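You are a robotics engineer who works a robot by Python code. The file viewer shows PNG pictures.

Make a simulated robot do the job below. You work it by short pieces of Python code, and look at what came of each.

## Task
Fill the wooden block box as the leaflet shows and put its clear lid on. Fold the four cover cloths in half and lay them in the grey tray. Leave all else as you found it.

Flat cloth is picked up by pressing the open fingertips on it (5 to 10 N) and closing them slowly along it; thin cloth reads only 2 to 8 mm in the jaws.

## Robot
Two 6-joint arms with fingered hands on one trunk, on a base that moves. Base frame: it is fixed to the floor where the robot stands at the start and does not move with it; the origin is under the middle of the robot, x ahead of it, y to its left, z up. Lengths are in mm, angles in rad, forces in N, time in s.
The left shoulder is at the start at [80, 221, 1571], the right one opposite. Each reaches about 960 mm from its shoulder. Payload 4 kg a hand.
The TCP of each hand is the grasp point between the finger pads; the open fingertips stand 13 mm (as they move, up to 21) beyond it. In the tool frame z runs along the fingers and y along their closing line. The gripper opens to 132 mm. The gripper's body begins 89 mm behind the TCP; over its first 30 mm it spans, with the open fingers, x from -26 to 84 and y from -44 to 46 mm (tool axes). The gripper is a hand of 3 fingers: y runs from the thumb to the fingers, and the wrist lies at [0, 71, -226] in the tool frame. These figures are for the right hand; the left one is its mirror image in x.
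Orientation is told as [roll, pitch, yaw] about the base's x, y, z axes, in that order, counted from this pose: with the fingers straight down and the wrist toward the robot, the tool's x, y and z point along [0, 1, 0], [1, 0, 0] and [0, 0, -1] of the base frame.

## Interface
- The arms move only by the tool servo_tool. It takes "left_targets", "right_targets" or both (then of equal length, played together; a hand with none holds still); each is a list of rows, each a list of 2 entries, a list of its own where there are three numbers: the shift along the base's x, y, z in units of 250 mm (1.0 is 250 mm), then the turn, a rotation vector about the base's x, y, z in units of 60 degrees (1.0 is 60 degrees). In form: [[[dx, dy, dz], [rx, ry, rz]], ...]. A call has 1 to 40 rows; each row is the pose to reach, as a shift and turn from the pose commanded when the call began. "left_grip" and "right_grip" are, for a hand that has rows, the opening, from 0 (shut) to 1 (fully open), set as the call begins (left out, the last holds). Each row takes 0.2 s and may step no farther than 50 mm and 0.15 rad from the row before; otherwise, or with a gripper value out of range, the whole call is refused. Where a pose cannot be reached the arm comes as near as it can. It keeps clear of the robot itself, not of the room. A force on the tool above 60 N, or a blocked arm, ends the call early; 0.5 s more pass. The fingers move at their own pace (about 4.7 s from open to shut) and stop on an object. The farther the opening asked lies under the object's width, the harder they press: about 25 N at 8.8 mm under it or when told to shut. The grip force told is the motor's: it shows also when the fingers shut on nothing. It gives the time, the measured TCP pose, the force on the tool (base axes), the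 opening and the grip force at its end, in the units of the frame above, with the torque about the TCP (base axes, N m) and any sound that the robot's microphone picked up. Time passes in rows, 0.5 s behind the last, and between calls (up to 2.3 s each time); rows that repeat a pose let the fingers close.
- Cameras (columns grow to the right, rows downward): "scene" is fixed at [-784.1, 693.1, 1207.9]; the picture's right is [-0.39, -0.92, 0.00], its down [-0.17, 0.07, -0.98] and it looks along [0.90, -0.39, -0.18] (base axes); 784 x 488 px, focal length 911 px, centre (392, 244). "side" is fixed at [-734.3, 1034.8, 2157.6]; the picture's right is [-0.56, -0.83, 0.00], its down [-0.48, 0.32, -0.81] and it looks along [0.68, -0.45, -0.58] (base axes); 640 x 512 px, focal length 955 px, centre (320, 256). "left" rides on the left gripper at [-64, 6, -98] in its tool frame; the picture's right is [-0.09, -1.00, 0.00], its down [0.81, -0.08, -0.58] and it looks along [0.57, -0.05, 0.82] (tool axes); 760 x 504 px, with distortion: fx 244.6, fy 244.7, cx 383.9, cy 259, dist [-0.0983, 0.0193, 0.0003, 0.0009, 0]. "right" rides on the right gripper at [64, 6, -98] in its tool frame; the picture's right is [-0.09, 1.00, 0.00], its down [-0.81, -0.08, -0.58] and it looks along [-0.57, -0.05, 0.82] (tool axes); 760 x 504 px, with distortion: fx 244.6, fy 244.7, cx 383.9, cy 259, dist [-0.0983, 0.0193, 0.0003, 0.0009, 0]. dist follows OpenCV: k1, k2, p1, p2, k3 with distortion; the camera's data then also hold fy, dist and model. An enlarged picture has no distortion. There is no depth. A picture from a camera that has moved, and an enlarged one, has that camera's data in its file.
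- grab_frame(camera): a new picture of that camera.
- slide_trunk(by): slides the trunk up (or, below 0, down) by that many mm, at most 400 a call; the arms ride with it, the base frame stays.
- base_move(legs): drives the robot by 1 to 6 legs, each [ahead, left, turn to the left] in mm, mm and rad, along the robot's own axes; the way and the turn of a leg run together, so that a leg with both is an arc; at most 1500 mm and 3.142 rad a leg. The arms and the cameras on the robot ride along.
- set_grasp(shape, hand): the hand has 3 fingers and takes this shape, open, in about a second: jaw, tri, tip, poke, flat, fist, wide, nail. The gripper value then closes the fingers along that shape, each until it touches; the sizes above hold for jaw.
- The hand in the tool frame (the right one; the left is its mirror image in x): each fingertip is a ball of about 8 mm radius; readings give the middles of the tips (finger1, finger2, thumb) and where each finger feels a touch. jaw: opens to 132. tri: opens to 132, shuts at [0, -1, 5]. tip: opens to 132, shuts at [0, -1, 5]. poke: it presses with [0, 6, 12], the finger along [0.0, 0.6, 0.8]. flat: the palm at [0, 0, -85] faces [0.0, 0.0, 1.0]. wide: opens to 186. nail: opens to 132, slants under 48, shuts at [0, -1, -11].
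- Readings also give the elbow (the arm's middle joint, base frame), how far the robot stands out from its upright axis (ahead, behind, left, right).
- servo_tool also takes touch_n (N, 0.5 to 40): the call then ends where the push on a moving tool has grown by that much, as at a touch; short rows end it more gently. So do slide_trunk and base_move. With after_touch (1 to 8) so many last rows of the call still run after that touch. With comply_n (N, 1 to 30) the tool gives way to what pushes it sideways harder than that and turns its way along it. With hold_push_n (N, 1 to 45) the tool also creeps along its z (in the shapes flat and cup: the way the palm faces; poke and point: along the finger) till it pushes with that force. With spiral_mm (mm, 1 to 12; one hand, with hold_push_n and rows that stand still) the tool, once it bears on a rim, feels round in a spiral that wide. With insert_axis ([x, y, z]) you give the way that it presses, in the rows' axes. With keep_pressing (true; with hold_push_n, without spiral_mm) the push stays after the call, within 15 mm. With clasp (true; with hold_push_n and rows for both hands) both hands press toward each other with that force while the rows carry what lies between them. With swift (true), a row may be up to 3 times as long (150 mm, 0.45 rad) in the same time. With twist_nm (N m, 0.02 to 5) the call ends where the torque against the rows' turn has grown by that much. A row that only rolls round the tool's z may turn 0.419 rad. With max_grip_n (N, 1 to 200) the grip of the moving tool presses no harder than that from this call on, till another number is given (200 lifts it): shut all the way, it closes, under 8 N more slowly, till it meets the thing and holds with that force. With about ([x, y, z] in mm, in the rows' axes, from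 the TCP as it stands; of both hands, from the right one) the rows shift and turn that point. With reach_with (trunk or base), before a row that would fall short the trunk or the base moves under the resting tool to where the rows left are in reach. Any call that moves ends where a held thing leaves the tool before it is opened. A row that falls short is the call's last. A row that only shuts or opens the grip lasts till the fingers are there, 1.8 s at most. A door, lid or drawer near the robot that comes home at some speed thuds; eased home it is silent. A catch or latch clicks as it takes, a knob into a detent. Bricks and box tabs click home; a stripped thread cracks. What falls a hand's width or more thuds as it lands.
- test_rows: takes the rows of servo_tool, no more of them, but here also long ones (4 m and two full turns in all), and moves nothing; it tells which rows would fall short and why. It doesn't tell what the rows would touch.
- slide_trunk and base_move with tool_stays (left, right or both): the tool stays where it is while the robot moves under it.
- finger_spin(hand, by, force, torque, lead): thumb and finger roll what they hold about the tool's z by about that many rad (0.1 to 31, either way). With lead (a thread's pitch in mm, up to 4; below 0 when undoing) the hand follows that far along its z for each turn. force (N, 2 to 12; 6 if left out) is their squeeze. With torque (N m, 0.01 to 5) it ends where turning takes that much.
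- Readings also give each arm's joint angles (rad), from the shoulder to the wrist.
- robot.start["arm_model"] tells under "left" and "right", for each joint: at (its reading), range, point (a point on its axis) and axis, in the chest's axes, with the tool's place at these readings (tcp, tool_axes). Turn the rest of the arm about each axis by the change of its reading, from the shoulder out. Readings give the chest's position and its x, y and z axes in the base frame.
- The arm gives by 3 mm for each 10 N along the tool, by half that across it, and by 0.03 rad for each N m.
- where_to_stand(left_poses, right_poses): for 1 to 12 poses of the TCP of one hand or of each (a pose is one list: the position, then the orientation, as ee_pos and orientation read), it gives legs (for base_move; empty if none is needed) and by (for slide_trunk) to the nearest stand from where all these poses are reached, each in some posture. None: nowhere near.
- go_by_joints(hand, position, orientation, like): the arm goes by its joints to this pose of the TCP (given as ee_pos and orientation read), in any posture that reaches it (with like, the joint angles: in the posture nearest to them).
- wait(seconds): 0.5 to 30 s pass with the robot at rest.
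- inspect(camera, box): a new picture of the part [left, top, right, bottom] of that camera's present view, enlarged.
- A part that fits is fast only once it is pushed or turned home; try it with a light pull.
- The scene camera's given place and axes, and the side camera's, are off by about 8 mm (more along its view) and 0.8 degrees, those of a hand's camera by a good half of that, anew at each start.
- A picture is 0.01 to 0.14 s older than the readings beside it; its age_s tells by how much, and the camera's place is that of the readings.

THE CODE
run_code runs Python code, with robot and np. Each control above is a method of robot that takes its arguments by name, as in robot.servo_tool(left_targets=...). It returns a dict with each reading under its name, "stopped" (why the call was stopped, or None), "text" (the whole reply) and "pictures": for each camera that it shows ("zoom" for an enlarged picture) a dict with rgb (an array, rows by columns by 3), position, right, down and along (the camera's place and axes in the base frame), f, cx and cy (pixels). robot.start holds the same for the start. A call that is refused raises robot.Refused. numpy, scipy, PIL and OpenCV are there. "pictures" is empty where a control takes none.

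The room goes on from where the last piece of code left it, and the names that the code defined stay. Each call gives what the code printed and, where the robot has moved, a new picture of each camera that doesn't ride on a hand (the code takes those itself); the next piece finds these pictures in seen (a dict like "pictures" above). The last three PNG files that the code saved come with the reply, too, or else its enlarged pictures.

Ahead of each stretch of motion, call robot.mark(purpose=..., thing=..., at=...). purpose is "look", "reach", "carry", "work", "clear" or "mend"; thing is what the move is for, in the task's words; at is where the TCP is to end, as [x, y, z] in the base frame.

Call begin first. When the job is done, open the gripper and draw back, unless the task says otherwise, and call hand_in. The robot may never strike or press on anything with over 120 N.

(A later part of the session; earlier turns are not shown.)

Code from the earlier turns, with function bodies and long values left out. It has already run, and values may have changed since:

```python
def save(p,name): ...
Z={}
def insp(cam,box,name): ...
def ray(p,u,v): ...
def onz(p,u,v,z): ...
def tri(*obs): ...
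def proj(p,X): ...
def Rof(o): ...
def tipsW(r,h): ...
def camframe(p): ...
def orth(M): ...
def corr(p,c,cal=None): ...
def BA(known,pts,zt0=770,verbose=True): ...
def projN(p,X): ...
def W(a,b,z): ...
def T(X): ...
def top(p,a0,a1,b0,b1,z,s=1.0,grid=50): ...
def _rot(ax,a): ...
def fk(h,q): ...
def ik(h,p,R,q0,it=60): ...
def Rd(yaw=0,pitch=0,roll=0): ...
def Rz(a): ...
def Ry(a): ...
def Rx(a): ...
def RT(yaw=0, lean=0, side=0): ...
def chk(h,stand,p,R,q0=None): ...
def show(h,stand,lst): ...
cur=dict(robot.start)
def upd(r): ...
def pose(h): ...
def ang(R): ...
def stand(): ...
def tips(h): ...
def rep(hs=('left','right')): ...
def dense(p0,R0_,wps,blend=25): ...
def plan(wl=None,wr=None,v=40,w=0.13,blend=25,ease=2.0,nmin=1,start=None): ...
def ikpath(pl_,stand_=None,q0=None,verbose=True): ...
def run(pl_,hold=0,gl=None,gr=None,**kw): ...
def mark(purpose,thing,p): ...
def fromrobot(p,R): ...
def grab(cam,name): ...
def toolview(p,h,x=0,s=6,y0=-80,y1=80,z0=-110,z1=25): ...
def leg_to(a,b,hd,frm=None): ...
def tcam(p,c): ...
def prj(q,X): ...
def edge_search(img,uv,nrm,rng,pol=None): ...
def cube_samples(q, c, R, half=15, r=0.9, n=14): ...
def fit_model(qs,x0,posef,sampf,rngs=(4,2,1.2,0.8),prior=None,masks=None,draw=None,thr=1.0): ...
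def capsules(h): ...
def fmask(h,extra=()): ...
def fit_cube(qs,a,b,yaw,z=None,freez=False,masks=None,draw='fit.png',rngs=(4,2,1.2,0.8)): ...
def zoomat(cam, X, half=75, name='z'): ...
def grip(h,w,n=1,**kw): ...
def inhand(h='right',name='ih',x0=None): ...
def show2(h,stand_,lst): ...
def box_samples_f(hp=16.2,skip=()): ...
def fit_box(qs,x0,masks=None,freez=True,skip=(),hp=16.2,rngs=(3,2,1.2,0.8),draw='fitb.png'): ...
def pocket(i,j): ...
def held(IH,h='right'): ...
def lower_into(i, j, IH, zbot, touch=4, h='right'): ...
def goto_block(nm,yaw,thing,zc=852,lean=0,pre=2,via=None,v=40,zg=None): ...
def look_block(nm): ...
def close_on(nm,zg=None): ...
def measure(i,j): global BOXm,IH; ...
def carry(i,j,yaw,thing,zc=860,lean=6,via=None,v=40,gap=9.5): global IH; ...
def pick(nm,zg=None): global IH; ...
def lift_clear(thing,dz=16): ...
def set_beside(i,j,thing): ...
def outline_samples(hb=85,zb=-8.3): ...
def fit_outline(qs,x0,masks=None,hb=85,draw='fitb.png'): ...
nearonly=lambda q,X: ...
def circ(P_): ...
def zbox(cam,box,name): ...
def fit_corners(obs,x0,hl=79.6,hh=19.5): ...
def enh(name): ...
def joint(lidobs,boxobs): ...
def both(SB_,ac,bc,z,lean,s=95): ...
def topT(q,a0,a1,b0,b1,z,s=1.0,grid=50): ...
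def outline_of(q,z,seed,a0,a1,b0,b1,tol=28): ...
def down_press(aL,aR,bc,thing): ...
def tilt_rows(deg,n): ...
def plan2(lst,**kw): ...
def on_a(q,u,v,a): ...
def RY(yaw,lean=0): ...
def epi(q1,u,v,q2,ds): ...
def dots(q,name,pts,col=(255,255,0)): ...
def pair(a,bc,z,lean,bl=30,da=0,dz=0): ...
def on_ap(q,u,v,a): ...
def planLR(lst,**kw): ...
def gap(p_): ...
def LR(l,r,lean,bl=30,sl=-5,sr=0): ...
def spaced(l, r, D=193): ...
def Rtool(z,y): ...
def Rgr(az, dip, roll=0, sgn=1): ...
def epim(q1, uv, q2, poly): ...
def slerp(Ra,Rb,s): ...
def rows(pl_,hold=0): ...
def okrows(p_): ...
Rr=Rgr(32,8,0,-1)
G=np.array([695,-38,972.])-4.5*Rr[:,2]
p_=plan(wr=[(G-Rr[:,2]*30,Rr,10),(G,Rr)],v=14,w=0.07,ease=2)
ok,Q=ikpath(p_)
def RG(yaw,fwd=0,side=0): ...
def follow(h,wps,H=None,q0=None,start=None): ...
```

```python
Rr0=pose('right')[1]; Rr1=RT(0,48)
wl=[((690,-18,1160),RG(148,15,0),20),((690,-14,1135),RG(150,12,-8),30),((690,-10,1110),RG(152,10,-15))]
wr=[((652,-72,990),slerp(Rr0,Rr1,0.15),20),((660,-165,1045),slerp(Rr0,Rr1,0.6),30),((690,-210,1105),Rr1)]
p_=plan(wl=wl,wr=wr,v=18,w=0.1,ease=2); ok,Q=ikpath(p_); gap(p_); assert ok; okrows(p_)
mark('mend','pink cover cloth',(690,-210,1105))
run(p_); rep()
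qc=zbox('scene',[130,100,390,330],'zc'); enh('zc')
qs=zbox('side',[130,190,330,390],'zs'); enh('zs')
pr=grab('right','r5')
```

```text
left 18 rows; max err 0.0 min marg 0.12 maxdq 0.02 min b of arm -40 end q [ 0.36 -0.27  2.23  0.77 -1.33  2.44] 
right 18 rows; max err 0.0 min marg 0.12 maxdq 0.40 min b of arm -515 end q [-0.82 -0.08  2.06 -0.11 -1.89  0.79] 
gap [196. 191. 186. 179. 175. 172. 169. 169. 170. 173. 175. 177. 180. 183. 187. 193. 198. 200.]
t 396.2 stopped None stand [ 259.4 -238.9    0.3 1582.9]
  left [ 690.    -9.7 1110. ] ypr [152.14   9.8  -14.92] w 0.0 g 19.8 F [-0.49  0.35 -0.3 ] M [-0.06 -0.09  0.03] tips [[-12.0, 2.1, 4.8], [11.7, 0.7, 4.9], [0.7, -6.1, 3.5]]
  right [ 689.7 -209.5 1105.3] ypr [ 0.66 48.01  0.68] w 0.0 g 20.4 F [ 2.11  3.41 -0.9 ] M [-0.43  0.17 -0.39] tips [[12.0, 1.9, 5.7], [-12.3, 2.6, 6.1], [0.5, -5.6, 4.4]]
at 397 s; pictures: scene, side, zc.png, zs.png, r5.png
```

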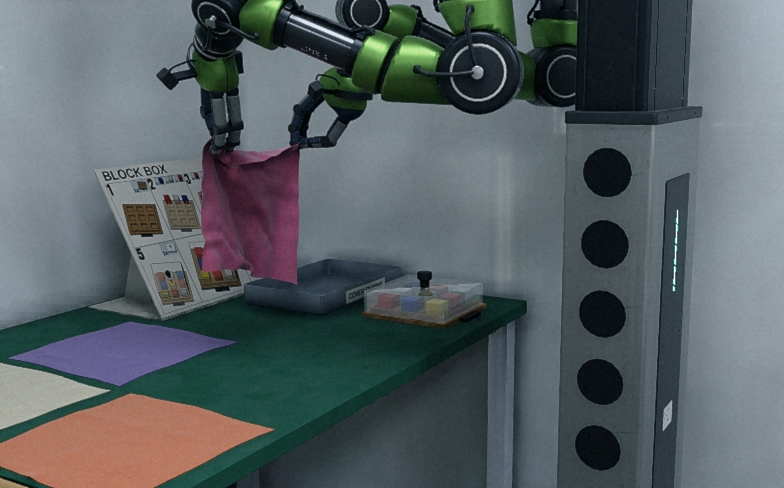

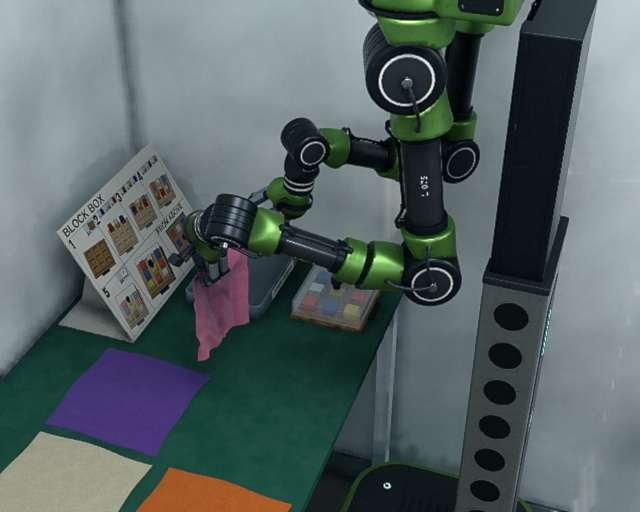

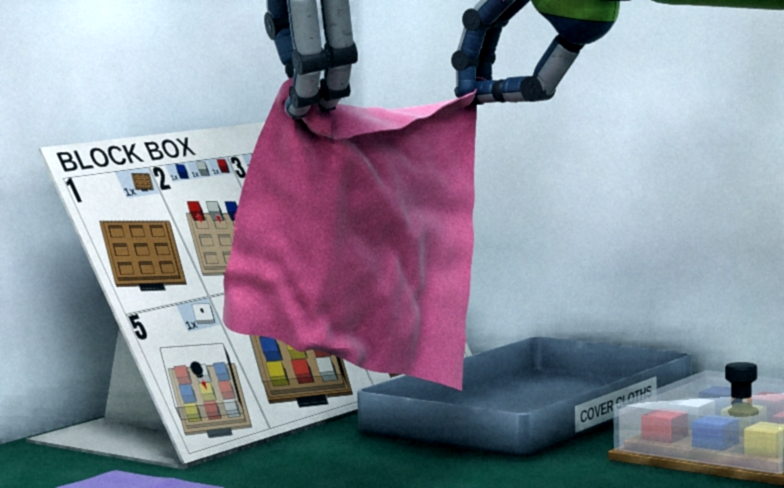

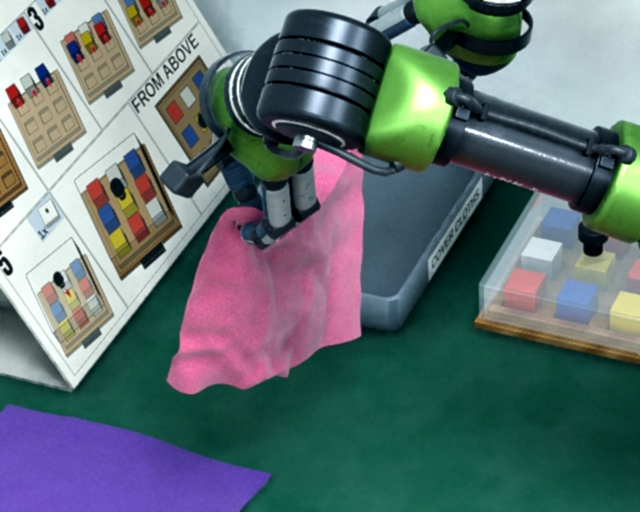

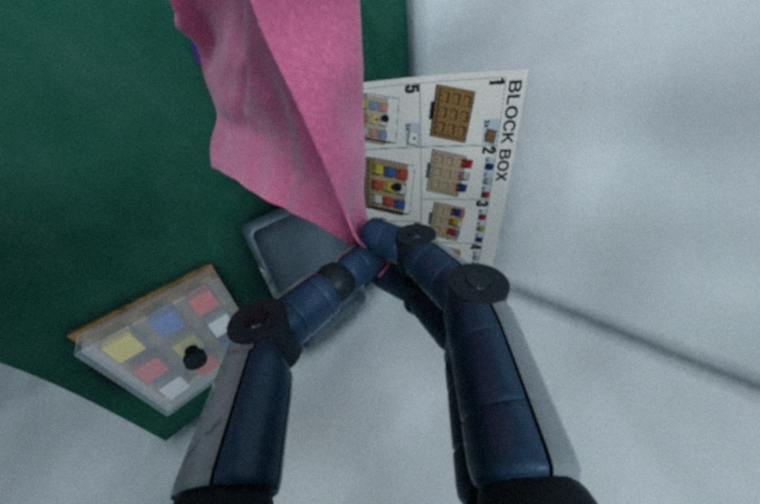

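```python
qc=zbox('scene',[170,125,330,295],'zc'); enh('zc')
qs=zbox('side',[170,240,290,370],'zs'); enh('zs')
ql=zbox('left',[180,0,600,400],'zl'); enh('zl')
```

```text
at 400 s; pictures: zc.png, zs.png, zl.png
```

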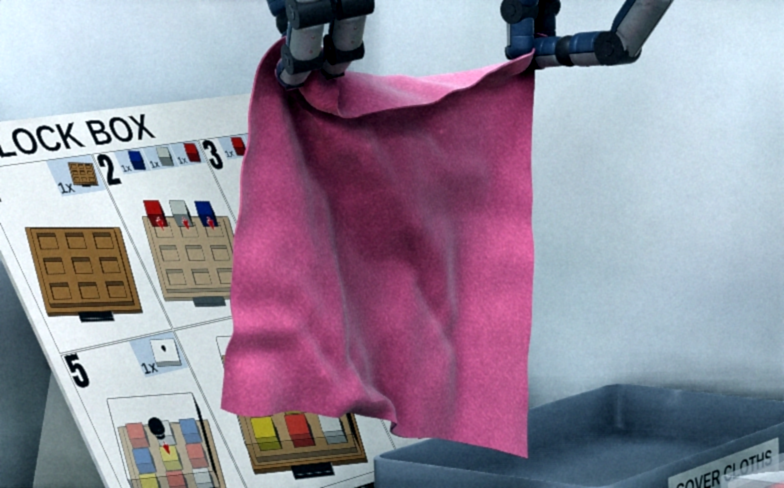

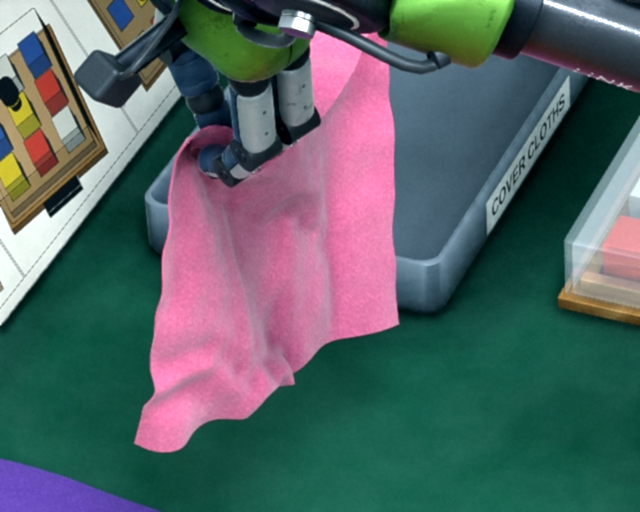

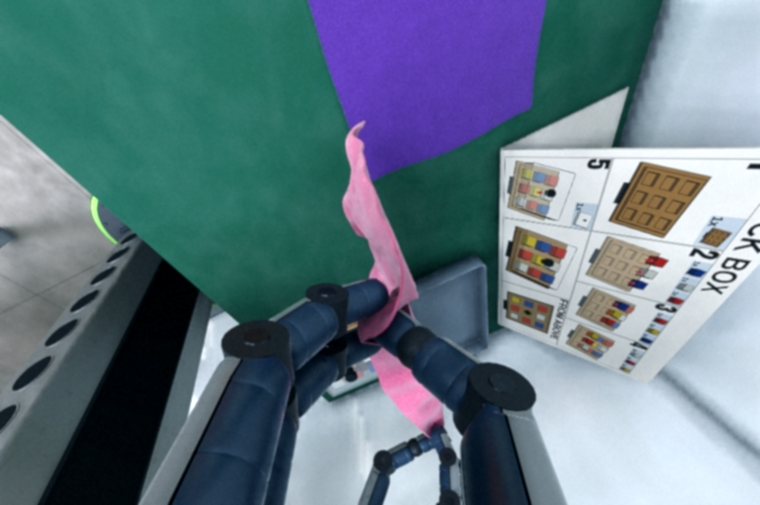

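```python
print('A',tri((qc,224,409),(qs,136,443)),'B',tri((qc,528,456),(qs,398,324)),'mid',tri((qc,394,434),(qs,293,385)))
def RG2(yaw,fwd,side): return Rz(np.radians(yaw-180))@Ry(-np.radians(fwd))@Rx(np.radians(side))@RY(180,0)
for H in (1520,1470,1430):
  for yaw in (140,150,160,170,180):
    for fwd,side in ((0,-40),(0,-55),(20,-45),(-15,-45),(0,-70)):
        out=''; q=np.array(cur['left_joint angles']); n=0
        for p in [(780,-200,1060),(880,-335,1025),(765,-335,900),(865,-335,812)]:
            q,e,m,ps=chk('left',(259.4,-239,0.3,H),p,RG2(yaw,fwd,side),q); out+=' | e%3.0f m%.2f J5 %.2f J6 %.2f J7 %.2f'%(e,m,q[4],q[5],q[6]); n+=e<0.5
        if n==4: print(H,yaw,fwd,side,out)
```

```text
A (array([743.85,   9.47, 924.77]), [1.7, 1.7]) B (array([ 688.46, -184.79,  866.91]), [0.3, 0.3]) mid (array([704.17, -84.43, 898.11]), [0.4, 0.4])
1470 160 20 -45  | e  0 m0.09 J5 1.04 J6 -1.16 J7 2.91 | e  0 m0.11 J5 0.98 J6 -0.83 J7 2.89 | e  0 m0.43 J5 1.21 J6 -0.64 J7 2.58 | e  0 m0.29 J5 1.93 J6 -0.71 J7 1.65
1430 150 20 -45  | e  0 m0.09 J5 1.12 J6 -1.36 J7 2.91 | e  0 m0.17 J5 1.06 J6 -1.04 J7 2.83 | e  0 m0.40 J5 1.18 J6 -0.88 J7 2.60 | e  0 m0.47 J5 1.61 J6 -0.84 J7 1.93
at 400 s; pictures: none, as the robot has not moved
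```

```python
RLt=RG(140,10,-22); RRt=RT(0,44,-7)
wl=[((780,-150,1075),RG(146,10,-18),60),((852,-342,1060),RLt)]
wr=[((790,-350,1108),RT(0,46,-3),60),((868,-543,1108),RRt)]
p_=plan(wl=wl,wr=wr,v=26,w=0.1,ease=3); ok,Q=ikpath(p_); gap(p_); assert ok; okrows(p_)
mark('carry','pink cover cloth',(868,-543,1108))
run(p_,hold=2); rep()
qc=zbox('scene',[215,100,415,320],'zc'); enh('zc')
qs=zbox('side',[165,140,325,310],'zs'); enh('zs')
pr=grab('right','r5')
```

```text
left 18 rows; max err 0.0 min marg 0.19 maxdq 0.07 min b of arm -264 end q [-0.45  0.23  1.49  0.48 -0.72  2.81] 
right 18 rows; max err 0.0 min marg 0.09 maxdq 0.07 min b of arm -526 end q [ 0.14  0.15  1.82 -0.12 -1.88 -0.18] 
gap [200. 200. 200. 200. 201. 201. 202. 202. 203. 204. 204. 205. 205. 206. 206. 207. 207. 207.]
t 405.3 stopped None stand [ 259.4 -238.9    0.3 1582.9]
  left [ 852.2 -342.4 1060.4] ypr [139.79   9.86 -22.04] w 0.0 g 20.5 F [-0.37  0.51 -0.4 ] M [-0.11 -0.07  0.06] tips [[-12.0, 2.1, 4.8], [11.7, 0.7, 4.9], [0.7, -6.1, 3.5]]
  right [ 868.4 -543.3 1108.1] ypr [-0.45 44.08 -7.25] w 0.0 g 20.1 F [ 2.15  3.13 -0.9 ] M [-0.42  0.21 -0.33] tips [[12.0, 1.9, 5.7], [-12.3, 2.6, 6.1], [-0.2, -2.4, 3.5]]
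at 406 s; pictures: scene, side, zc.png, zs.png, r5.png
```

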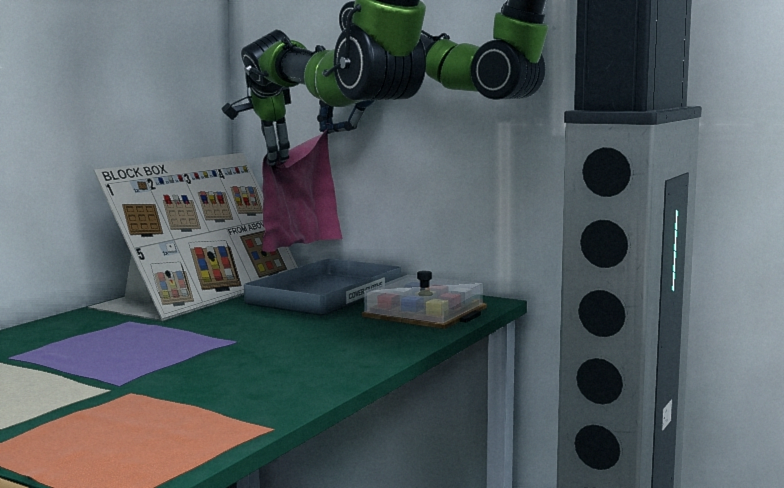

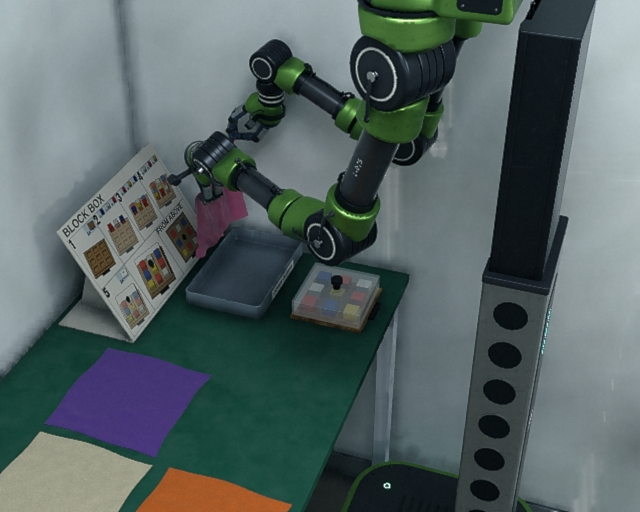

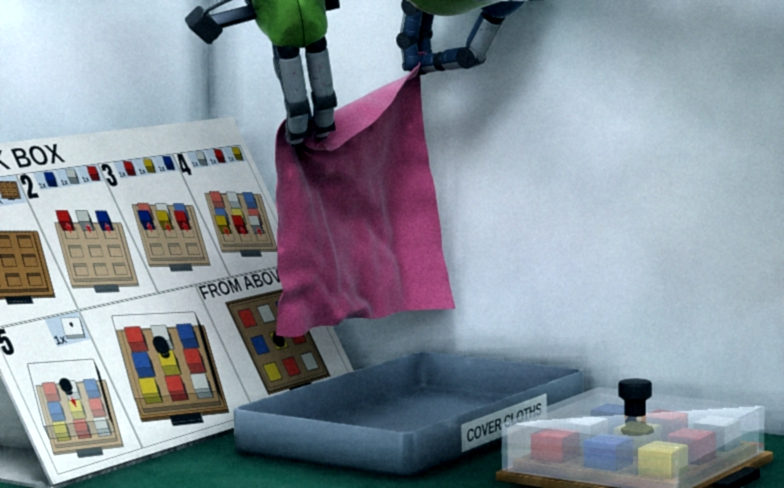

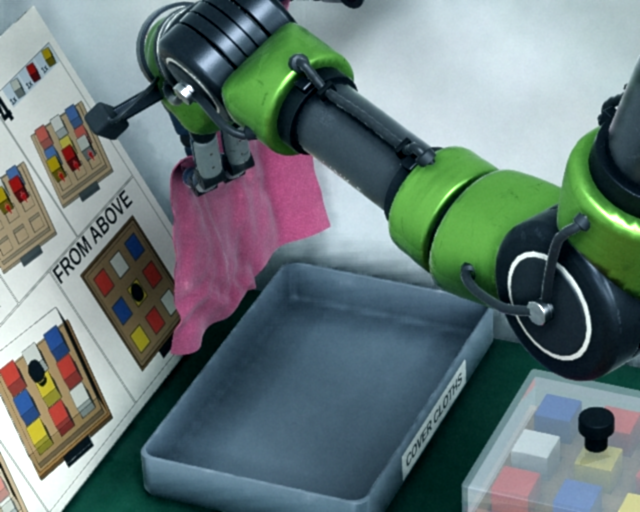

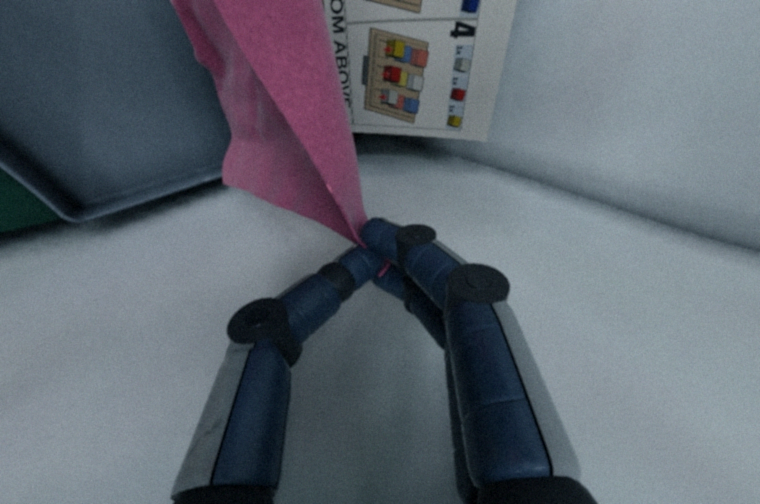

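```python
qc=zbox('scene',[240,190,360,265],'zc'); enh('zc')
qs=zbox('side',[180,195,260,265],'zs'); enh('zs')
qr=zbox('right',[320,190,440,300],'zr'); enh('zr')
```

```text
at 406 s; pictures: zc.png, zs.png, zr.png
```

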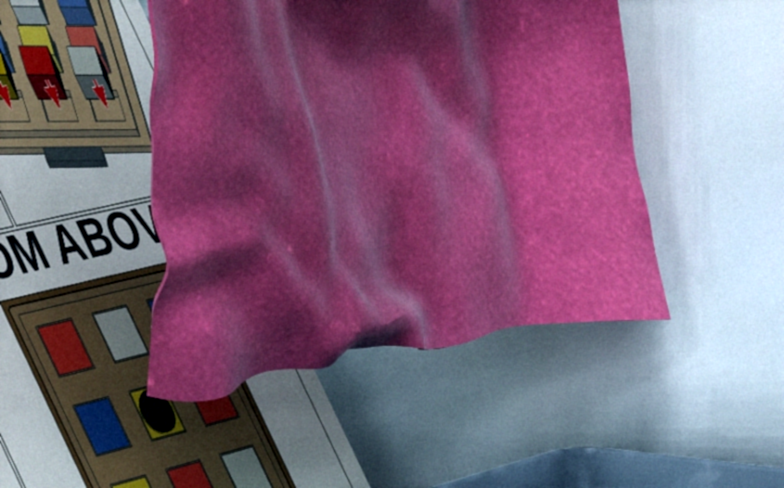

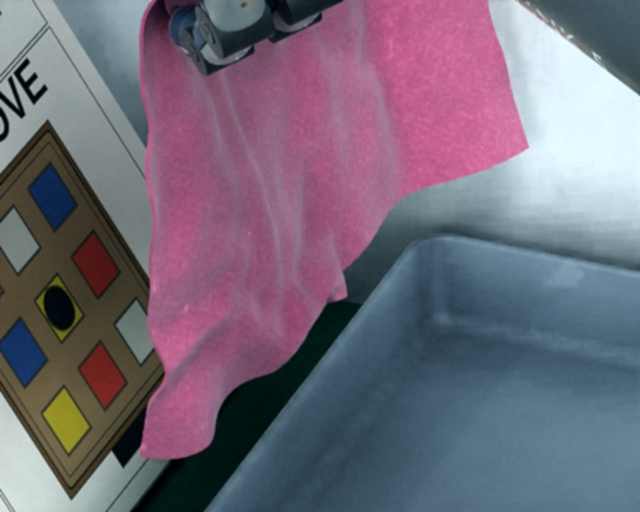

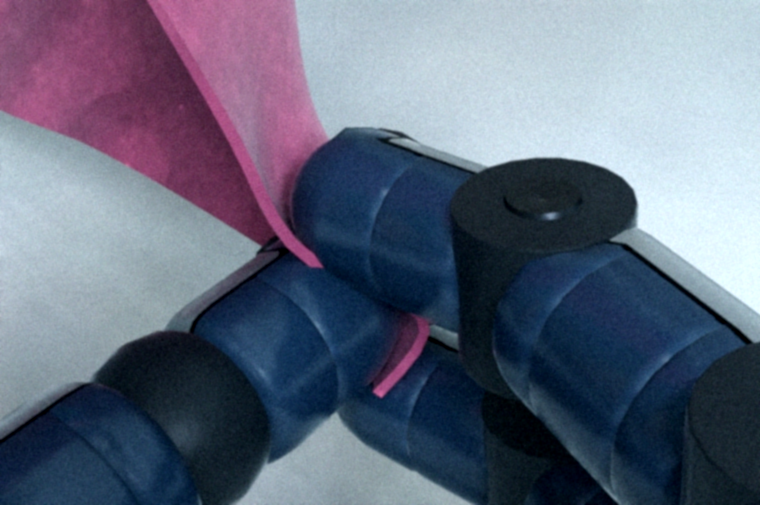

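```python
print('A',tri((qc,147,396),(qs,141,456)),'B',tri((qc,670,319),(qs,529,148)))
b_c=[(147,396),(200,402),(230,395),(255,374),(330,365),(355,348),(420,349),(470,343),(520,325),(600,320),(670,319)]
for uv in [(205,452),(228,395),(280,368),(325,305),(346,297),(365,245),(400,200),(470,175)]: print(uv,epim(qs,uv,qc,b_c))
```

```text
A (array([ 897.29, -351.03,  876.66]), [0.1, 0.1]) B (array([ 857.54, -571.85,  868.81]), [0.3, 0.3])
(205, 452) (array([ 879.6, -361.2,  875.8]), 0.0)
(228, 395) (array([ 884.6, -389.7,  878.3]), 0.1)
(280, 368) (array([ 875.3, -409.4,  878.2]), 0.1)
(325, 305) (array([ 877.8, -449.3,  877. ]), 0.0)
(346, 297) (array([ 873.9, -457.4,  875.9]), 0.0)
(365, 245) (array([ 884.4, -495. ,  870.7]), 0.0)
(400, 200) (array([ 883.7, -522.3,  872. ]), 0.0)
(470, 175) (array([ 867.9, -544.7,  871.9]), 0.1)
at 406 s; pictures: none, as the robot has not moved
```

```python
def sp2(l,r,D):
    # l=(a,z), r=(a,b,z)
    db=np.sqrt(D**2-(l[0]-r[0])**2-(l[1]-r[2])**2); return (l[0],r[1]+db,l[1]),tuple(r)
def planP(lst,D,**kw):
    wl=[];wr=[]
    for l,r,Rl_,Rr_,bl in lst:
        pl1,pr1=sp2(l,r,D); wl.append((pl1,Rl_,bl)); wr.append((pr1,Rr_,bl))
    return plan(wl=wl,wr=wr,**kw)
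mark('work','pink cover cloth',(770,-528,922))
p_=planP([((842,1060),(878,-522,1108),RLt,RRt,10)],206,v=10,ease=2); ok,Q=ikpath(p_); assert ok
s0=stand(); st={h:(p_[h][-1][0]-[0,0,76],p_[h][-1][1]) for h in p_}
lst=[((822,968),(858,-522,1016),RLt,RT(0,42,-7),12),((748,888),(772,-526,924),RG(138,6,-24),RT(0,34,-6),10)]
p2=planP(lst,206,v=16,ease=2,start=st); ok,Q2=ikpath(p2,(s0[0],s0[1],s0[2],s0[3]-76),q0=Q); gap(p2); assert ok
run(p_); upd(robot.slide_trunk(by=-76)); rep()
qs=zbox('side',[175,200,305,304],'zs0'); enh('zs0')
p2=planP(lst,206,v=16,ease=2); okrows(p2)
run(p2); rep()
qs=zbox('side',[180,210,310,314],'zs'); enh('zs')
qc=zbox('scene',[235,200,415,320],'zc'); enh('zc')
```

```text
left 5 rows; max err 0.0 min marg 0.20 maxdq 0.02 min b of arm -263 end q [-0.43  0.19  1.55  0.5  -0.74  2.79] 
right 5 rows; max err 0.0 min marg 0.12 maxdq 0.02 min b of arm -524 end q [ 0.09  0.17  1.79 -0.12 -1.88 -0.13] 
left 12 rows; max err 0.0 min marg 0.21 maxdq 0.03 min b of arm -247 end q [-0.49 -0.    1.49  0.7  -0.57  2.6 ] 
right 12 rows; max err 0.0 min marg 0.12 maxdq 0.02 min b of arm -510 end q [ 0.12 -0.04  1.77 -0.12 -1.83 -0.14] 
gap [206. 206. 206. 206. 206. 206. 206. 206. 206. 206. 206. 206.]
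t 408.9 stopped None stand [ 259.4 -238.9    0.3 1507.5]
  left [ 842.  -325.   984.4] ypr [139.79   9.86 -22.04] w 0.0 g 19.6 F [-0.07  0.42 -0.1 ] M [-0.08 -0.04  0.04] tips [[-12.0, 2.1, 4.8], [11.7, 0.7, 4.9], [0.7, -6.1, 3.5]]
  right [ 877.9 -522.  1032.4] ypr [ 0.26 43.64 -6.95] w 0.0 g 19.6 F [ 1.98  2.89 -0.4 ] M [-0.4   0.24 -0.31] tips [[12.0, 1.9, 5.7], [-12.3, 2.6, 6.1], [-0.2, -2.4, 3.5]]
t 411.9 stopped None stand [ 259.4 -238.9    0.3 1507.5]
  left [ 747.6 -324.2  887.8] ypr [138.36   6.22 -24.24] w 0.0 g 20.1 F [-0.15  0.48 -0.4 ] M [-0.11 -0.06  0.05] tips [[-12.0, 2.1, 4.8], [11.7, 0.7, 4.9], [0.7, -6.1, 3.5]]
  right [ 772.1 -525.4  924. ] ypr [-0.03 34.3  -6.04] w 0.0 g 20.1 F [ 1.71  2.34 -0.6 ] M [-0.34  0.2  -0.2 ] tips [[12.0, 1.9, 5.7], [-12.3, 2.6, 6.1], [-0.2, -2.4, 3.5]]
at 412 s; pictures: scene, side, zs0.png, zs.png, zc.png
```

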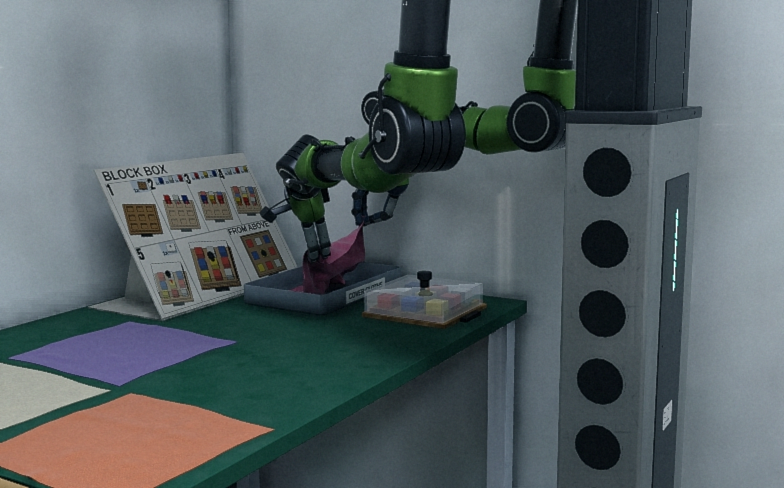

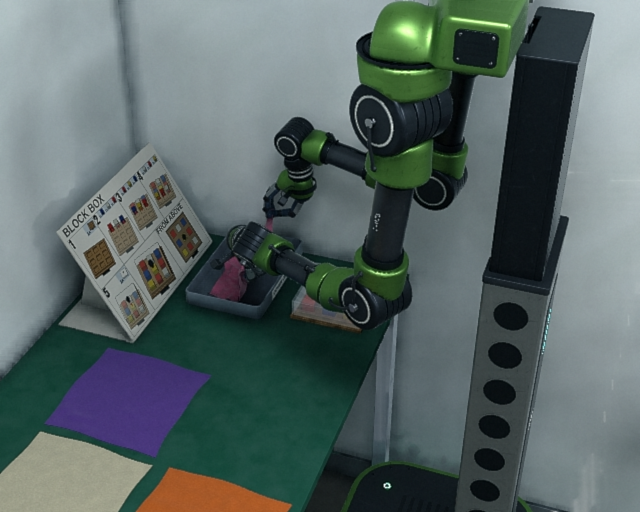

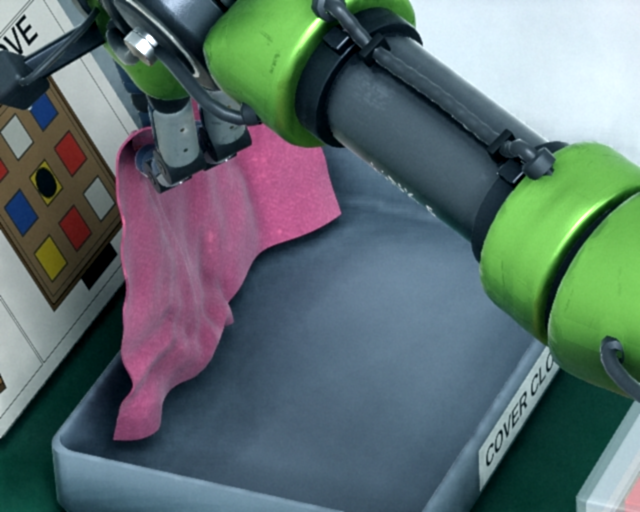

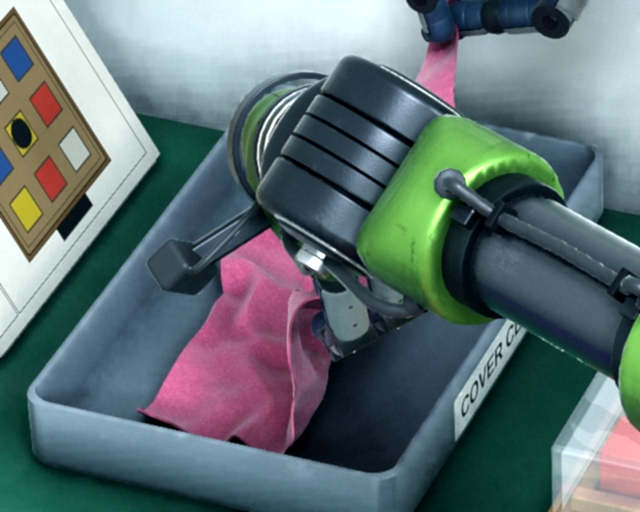

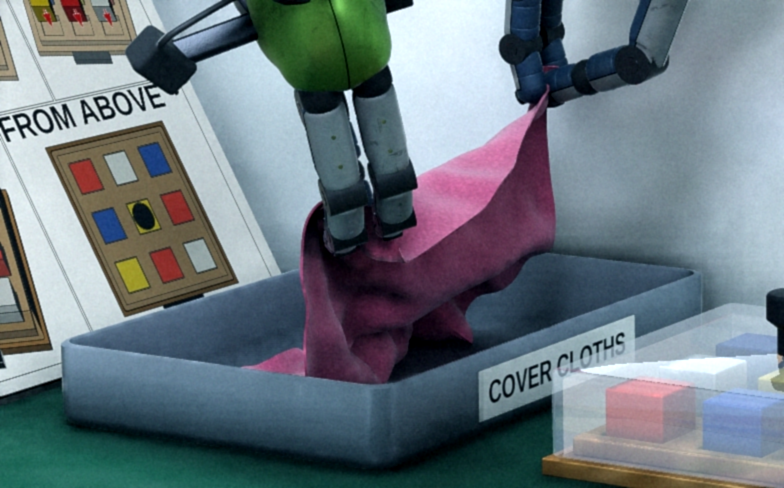

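```python
print('A',onz(qs,137,410,788))
for uv in [(160,390),(190,340),(222,295),(220,262)]: print(onz(qs,*uv,789).round())
qr=zbox('right',[150,0,520,300],'zr'); enh('zr')
pl_=grab('left','l5')
```

```text
A [ 866.24 -338.75  788.  ]
[ 862. -356.  789.]
[ 865. -398.  789.]
[ 866. -437.  789.]
[ 879. -463.  789.]
at 412 s; pictures: zr.png, l5.png
```

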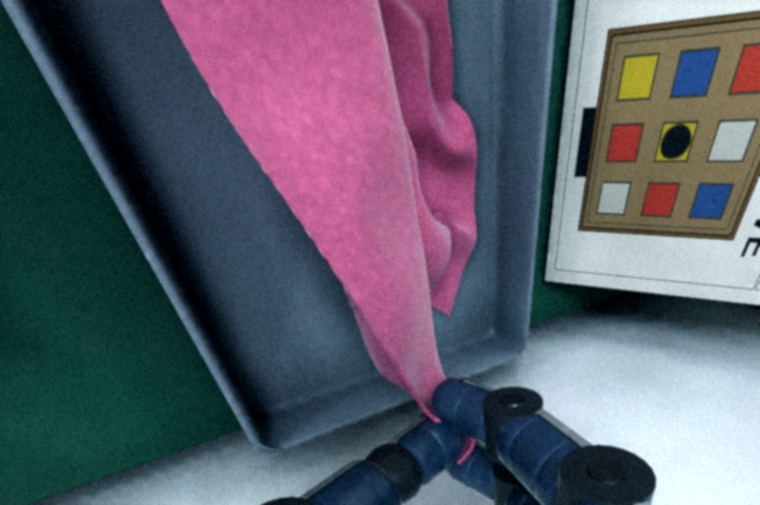

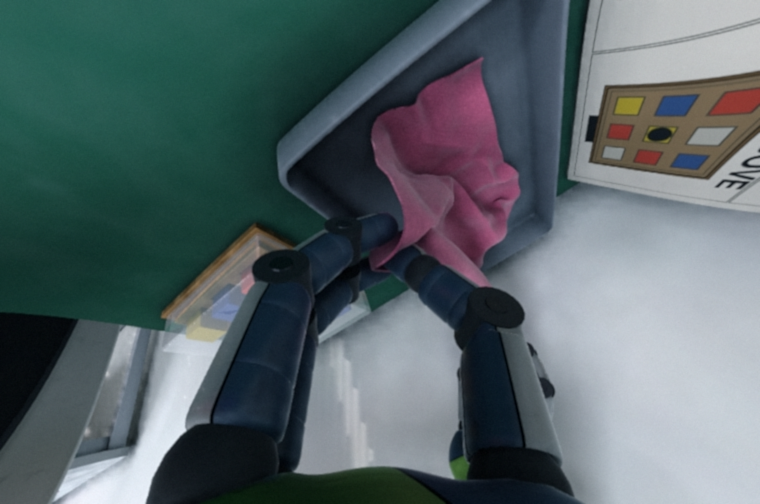

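```python
ql=zbox('left',[350,40,560,300],'zl'); enh('zl')
for uv in [(448,316),(462,275),(477,235),(477,150),(455,100),(447,0)]: print(uv,onz(qr,*uv,788).round(),onz(qr,*uv,800).round())
qlf=tcam(pl_,'left'); print(tri((qlf,483,57),(qs,137,410)))
```

```text
(448, 316) [ 853. -548.  788.] [ 846. -542.  800.]
(462, 275) [ 865. -523.  788.] [ 857. -519.  800.]
(477, 235) [ 878. -501.  788.] [ 869. -498.  800.]
(477, 150) [ 878. -459.  788.] [ 869. -458.  800.]
(455, 100) [ 864. -438.  788.] [ 856. -439.  800.]
(447, 0) [ 862. -405.  788.] [ 854. -408.  800.]
(array([ 862.2 , -328.25,  797.46]), [1.6, 1.6])
at 412 s; pictures: zl.png
```

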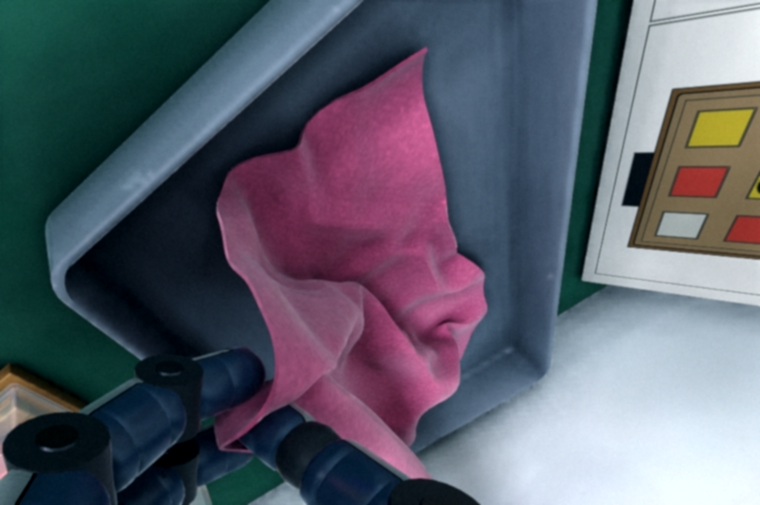

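```python
lst=[((737,862),(750,-528,895),RG(138,4,-24),RT(0,30,-6),12),((752,842),(775,-532,860),RG(138,4,-22),RT(0,24,-6),20),((785,826),(826,-538,826),RG(138,4,-20),RT(0,17,-6),10)]
p2=planP(lst,205,v=14,ease=2); ok,Q=ikpath(p2); gap(p2); assert ok; okrows(p2)
mark('work','pink cover cloth',(826,-538,826))
run(p2); rep()
qs=zbox('side',[180,215,310,319],'zs'); enh('zs')
qr=zbox('right',[150,0,520,300],'zr'); enh('zr')
ql=zbox('left',[250,0,600,330],'zl'); enh('zl')
```

```text
left 12 rows; max err 0.0 min marg 0.41 maxdq 0.04 min b of arm -263 end q [-0.49  0.19  1.1   0.82 -0.47  2.41] 
right 12 rows; max err 0.0 min marg 0.18 maxdq 0.11 min b of arm -520 end q [ 0.12  0.34  1.02 -0.14 -1.75 -0.09] 
gap [206. 205. 205. 205. 205. 205. 204. 205. 205. 205. 205. 205.]
t 414.9 stopped None stand [ 259.3 -239.     0.3 1507.5]
  left [ 785.3 -337.4  825.4] ypr [137.76   4.21 -19.84] w 0.0 g 19.9 F [-0.07  0.92 -0.5 ] M [-0.19 -0.05  0.03] tips [[-12.0, 2.1, 4.8], [11.7, 0.7, 4.9], [0.7, -6.1, 3.5]]
  right [ 825.4 -538.4  825.7] ypr [ 0.17 16.78 -5.88] w 0.0 g 20.2 F [ 0.34  1.49 -0.5 ] M [-0.24  0.05 -0.03] tips [[12.0, 1.9, 5.7], [-12.3, 2.6, 6.1], [-0.2, -2.4, 3.5]]
at 415 s; pictures: scene, side, zs.png, zr.png, zl.png
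```

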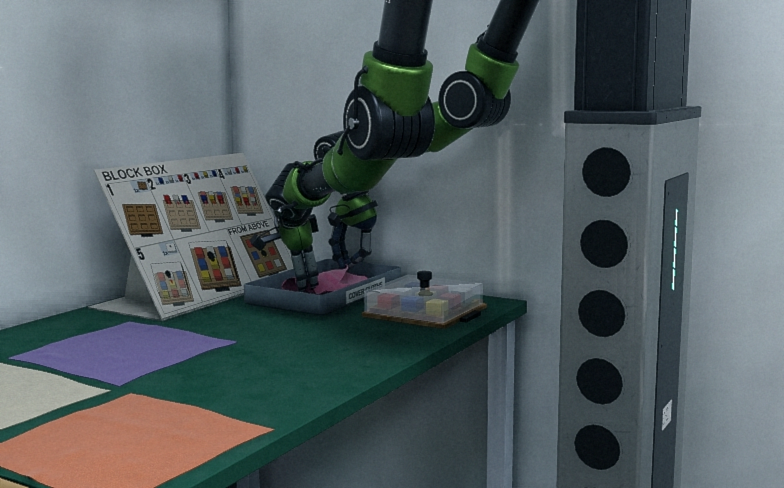

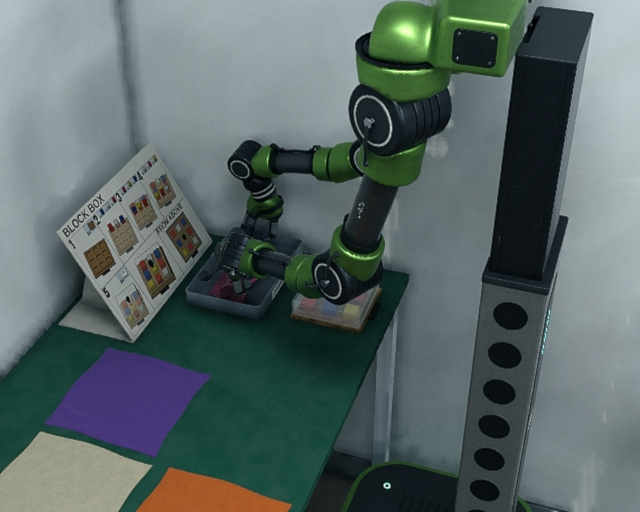

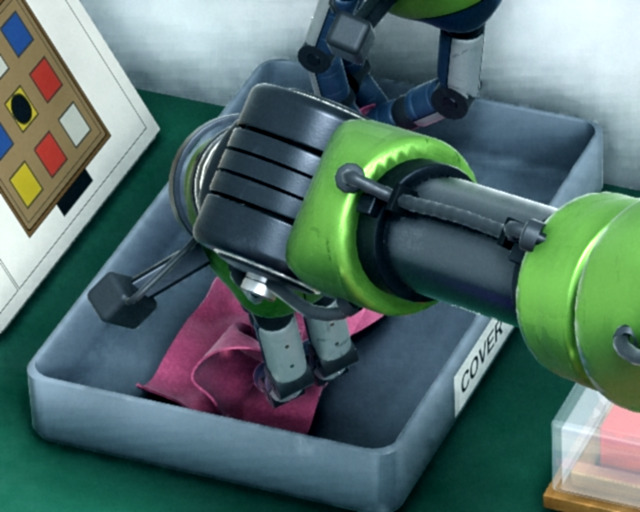

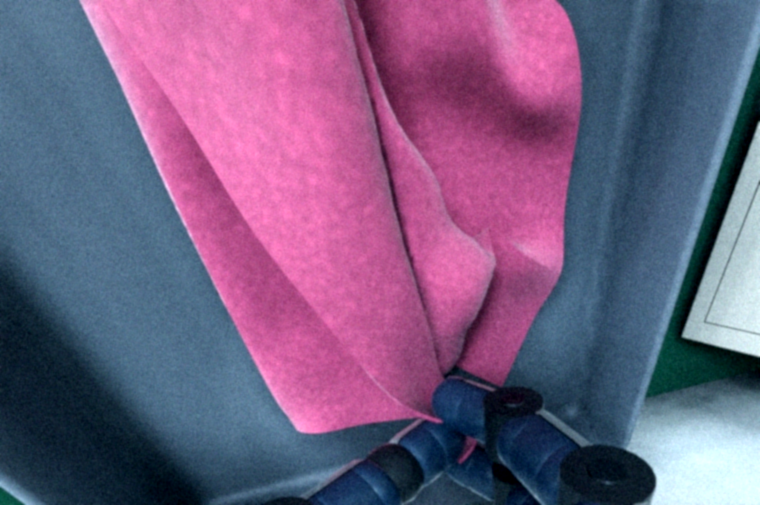

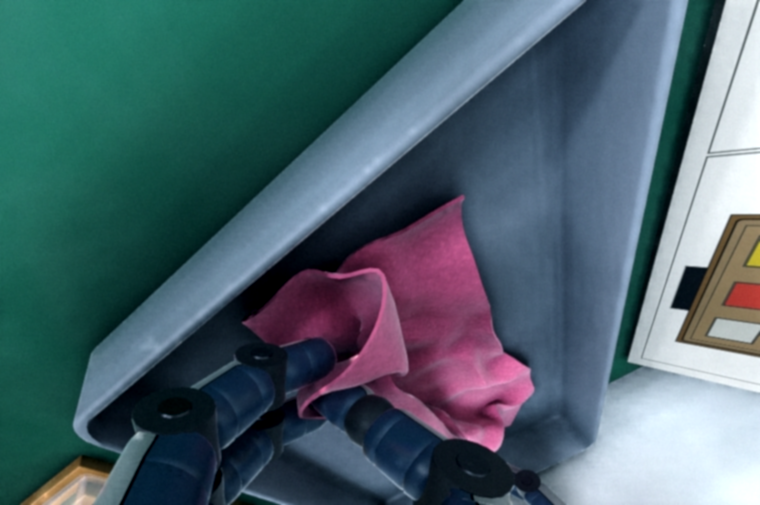

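```python
import inspect as _i
rep(('left','right')) if False else None
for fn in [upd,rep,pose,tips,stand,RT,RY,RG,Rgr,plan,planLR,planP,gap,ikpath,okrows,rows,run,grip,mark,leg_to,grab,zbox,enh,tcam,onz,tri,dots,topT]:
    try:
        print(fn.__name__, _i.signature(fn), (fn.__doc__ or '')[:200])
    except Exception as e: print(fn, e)
q1=zbox('side',[180,215,310,319],'s1.png')
q2=zbox('scene',[235,200,415,320],'s2.png')
```

```text
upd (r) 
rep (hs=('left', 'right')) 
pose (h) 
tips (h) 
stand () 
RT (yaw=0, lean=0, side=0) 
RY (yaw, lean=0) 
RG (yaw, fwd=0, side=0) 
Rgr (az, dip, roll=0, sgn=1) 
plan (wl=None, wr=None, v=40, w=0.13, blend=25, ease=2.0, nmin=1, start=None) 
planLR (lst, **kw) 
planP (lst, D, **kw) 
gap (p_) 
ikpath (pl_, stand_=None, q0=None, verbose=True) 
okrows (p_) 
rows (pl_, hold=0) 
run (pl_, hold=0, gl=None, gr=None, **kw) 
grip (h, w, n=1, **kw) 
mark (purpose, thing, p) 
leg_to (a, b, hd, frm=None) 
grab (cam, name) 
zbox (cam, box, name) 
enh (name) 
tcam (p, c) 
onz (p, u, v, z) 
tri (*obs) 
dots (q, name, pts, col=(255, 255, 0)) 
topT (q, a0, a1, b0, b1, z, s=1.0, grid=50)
at 415 s; pictures: s1.png.png, s2.png.png
```

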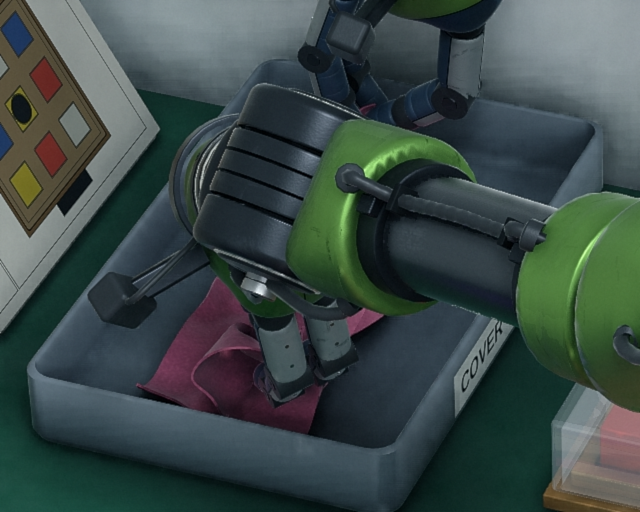

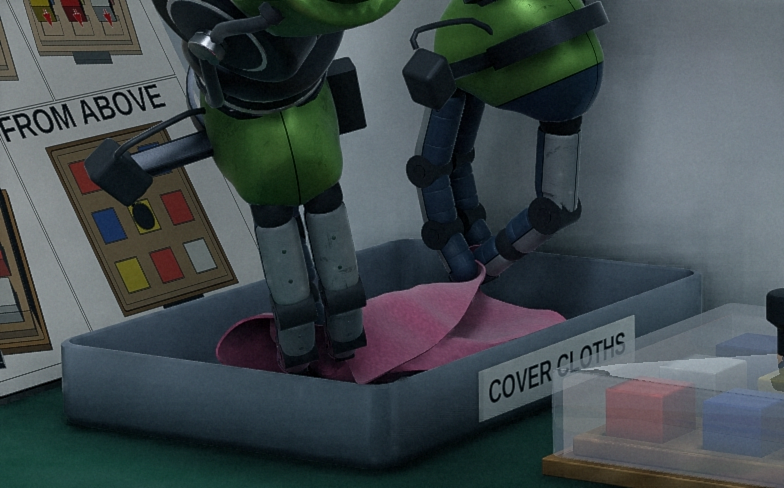

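```python
rep()
grab('left','hl'); grab('right','hr')
```

```text
t 414.9 stopped None stand [ 259.3 -239.     0.3 1507.5]
  left [ 785.3 -337.4  825.4] ypr [137.76   4.21 -19.84] w 0.0 g 19.9 F [-0.07  0.92 -0.5 ] M [-0.19 -0.05  0.03] tips [[-12.0, 2.1, 4.8], [11.7, 0.7, 4.9], [0.7, -6.1, 3.5]]
  right [ 825.4 -538.4  825.7] ypr [ 0.17 16.78 -5.88] w 0.0 g 20.2 F [ 0.34  1.49 -0.5 ] M [-0.24  0.05 -0.03] tips [[12.0, 1.9, 5.7], [-12.3, 2.6, 6.1], [-0.2, -2.4, 3.5]]
at 415 s; pictures: hl.png, hr.png
```

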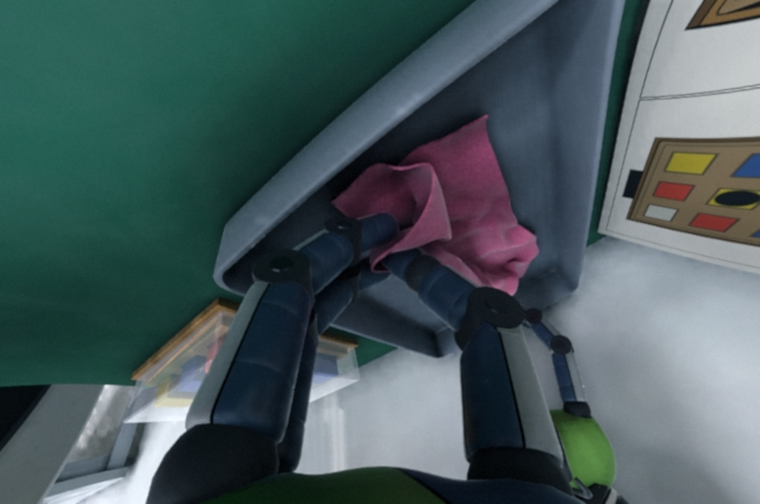

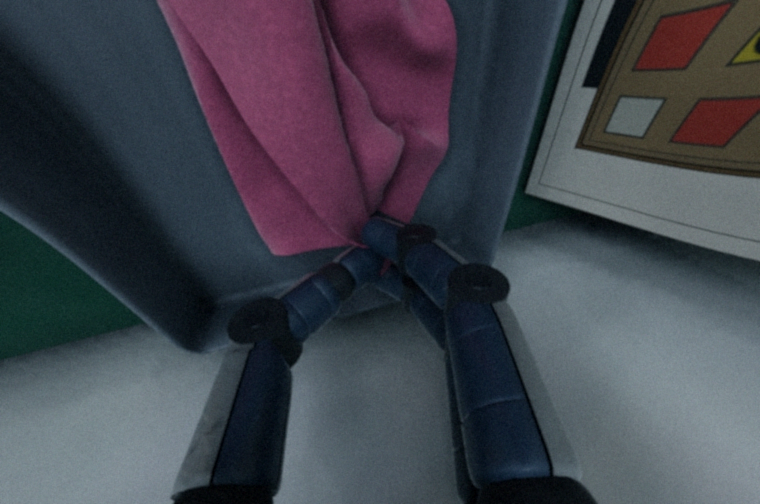

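```python
qs=zbox('side',[200,265,275,310],'s1'); enh('s1')
ql=zbox('left',[300,90,560,310],'s2'); enh('s2')
qr=zbox('right',[130,0,500,290],'s3'); enh('s3')
print(Z['s1']['rgb'].shape,Z['s2']['rgb'].shape,Z['s3']['rgb'].shape)
```

```text
(512, 640, 3) (505, 760, 3) (505, 760, 3)
at 415 s; pictures: s1.png, s2.png, s3.png
```

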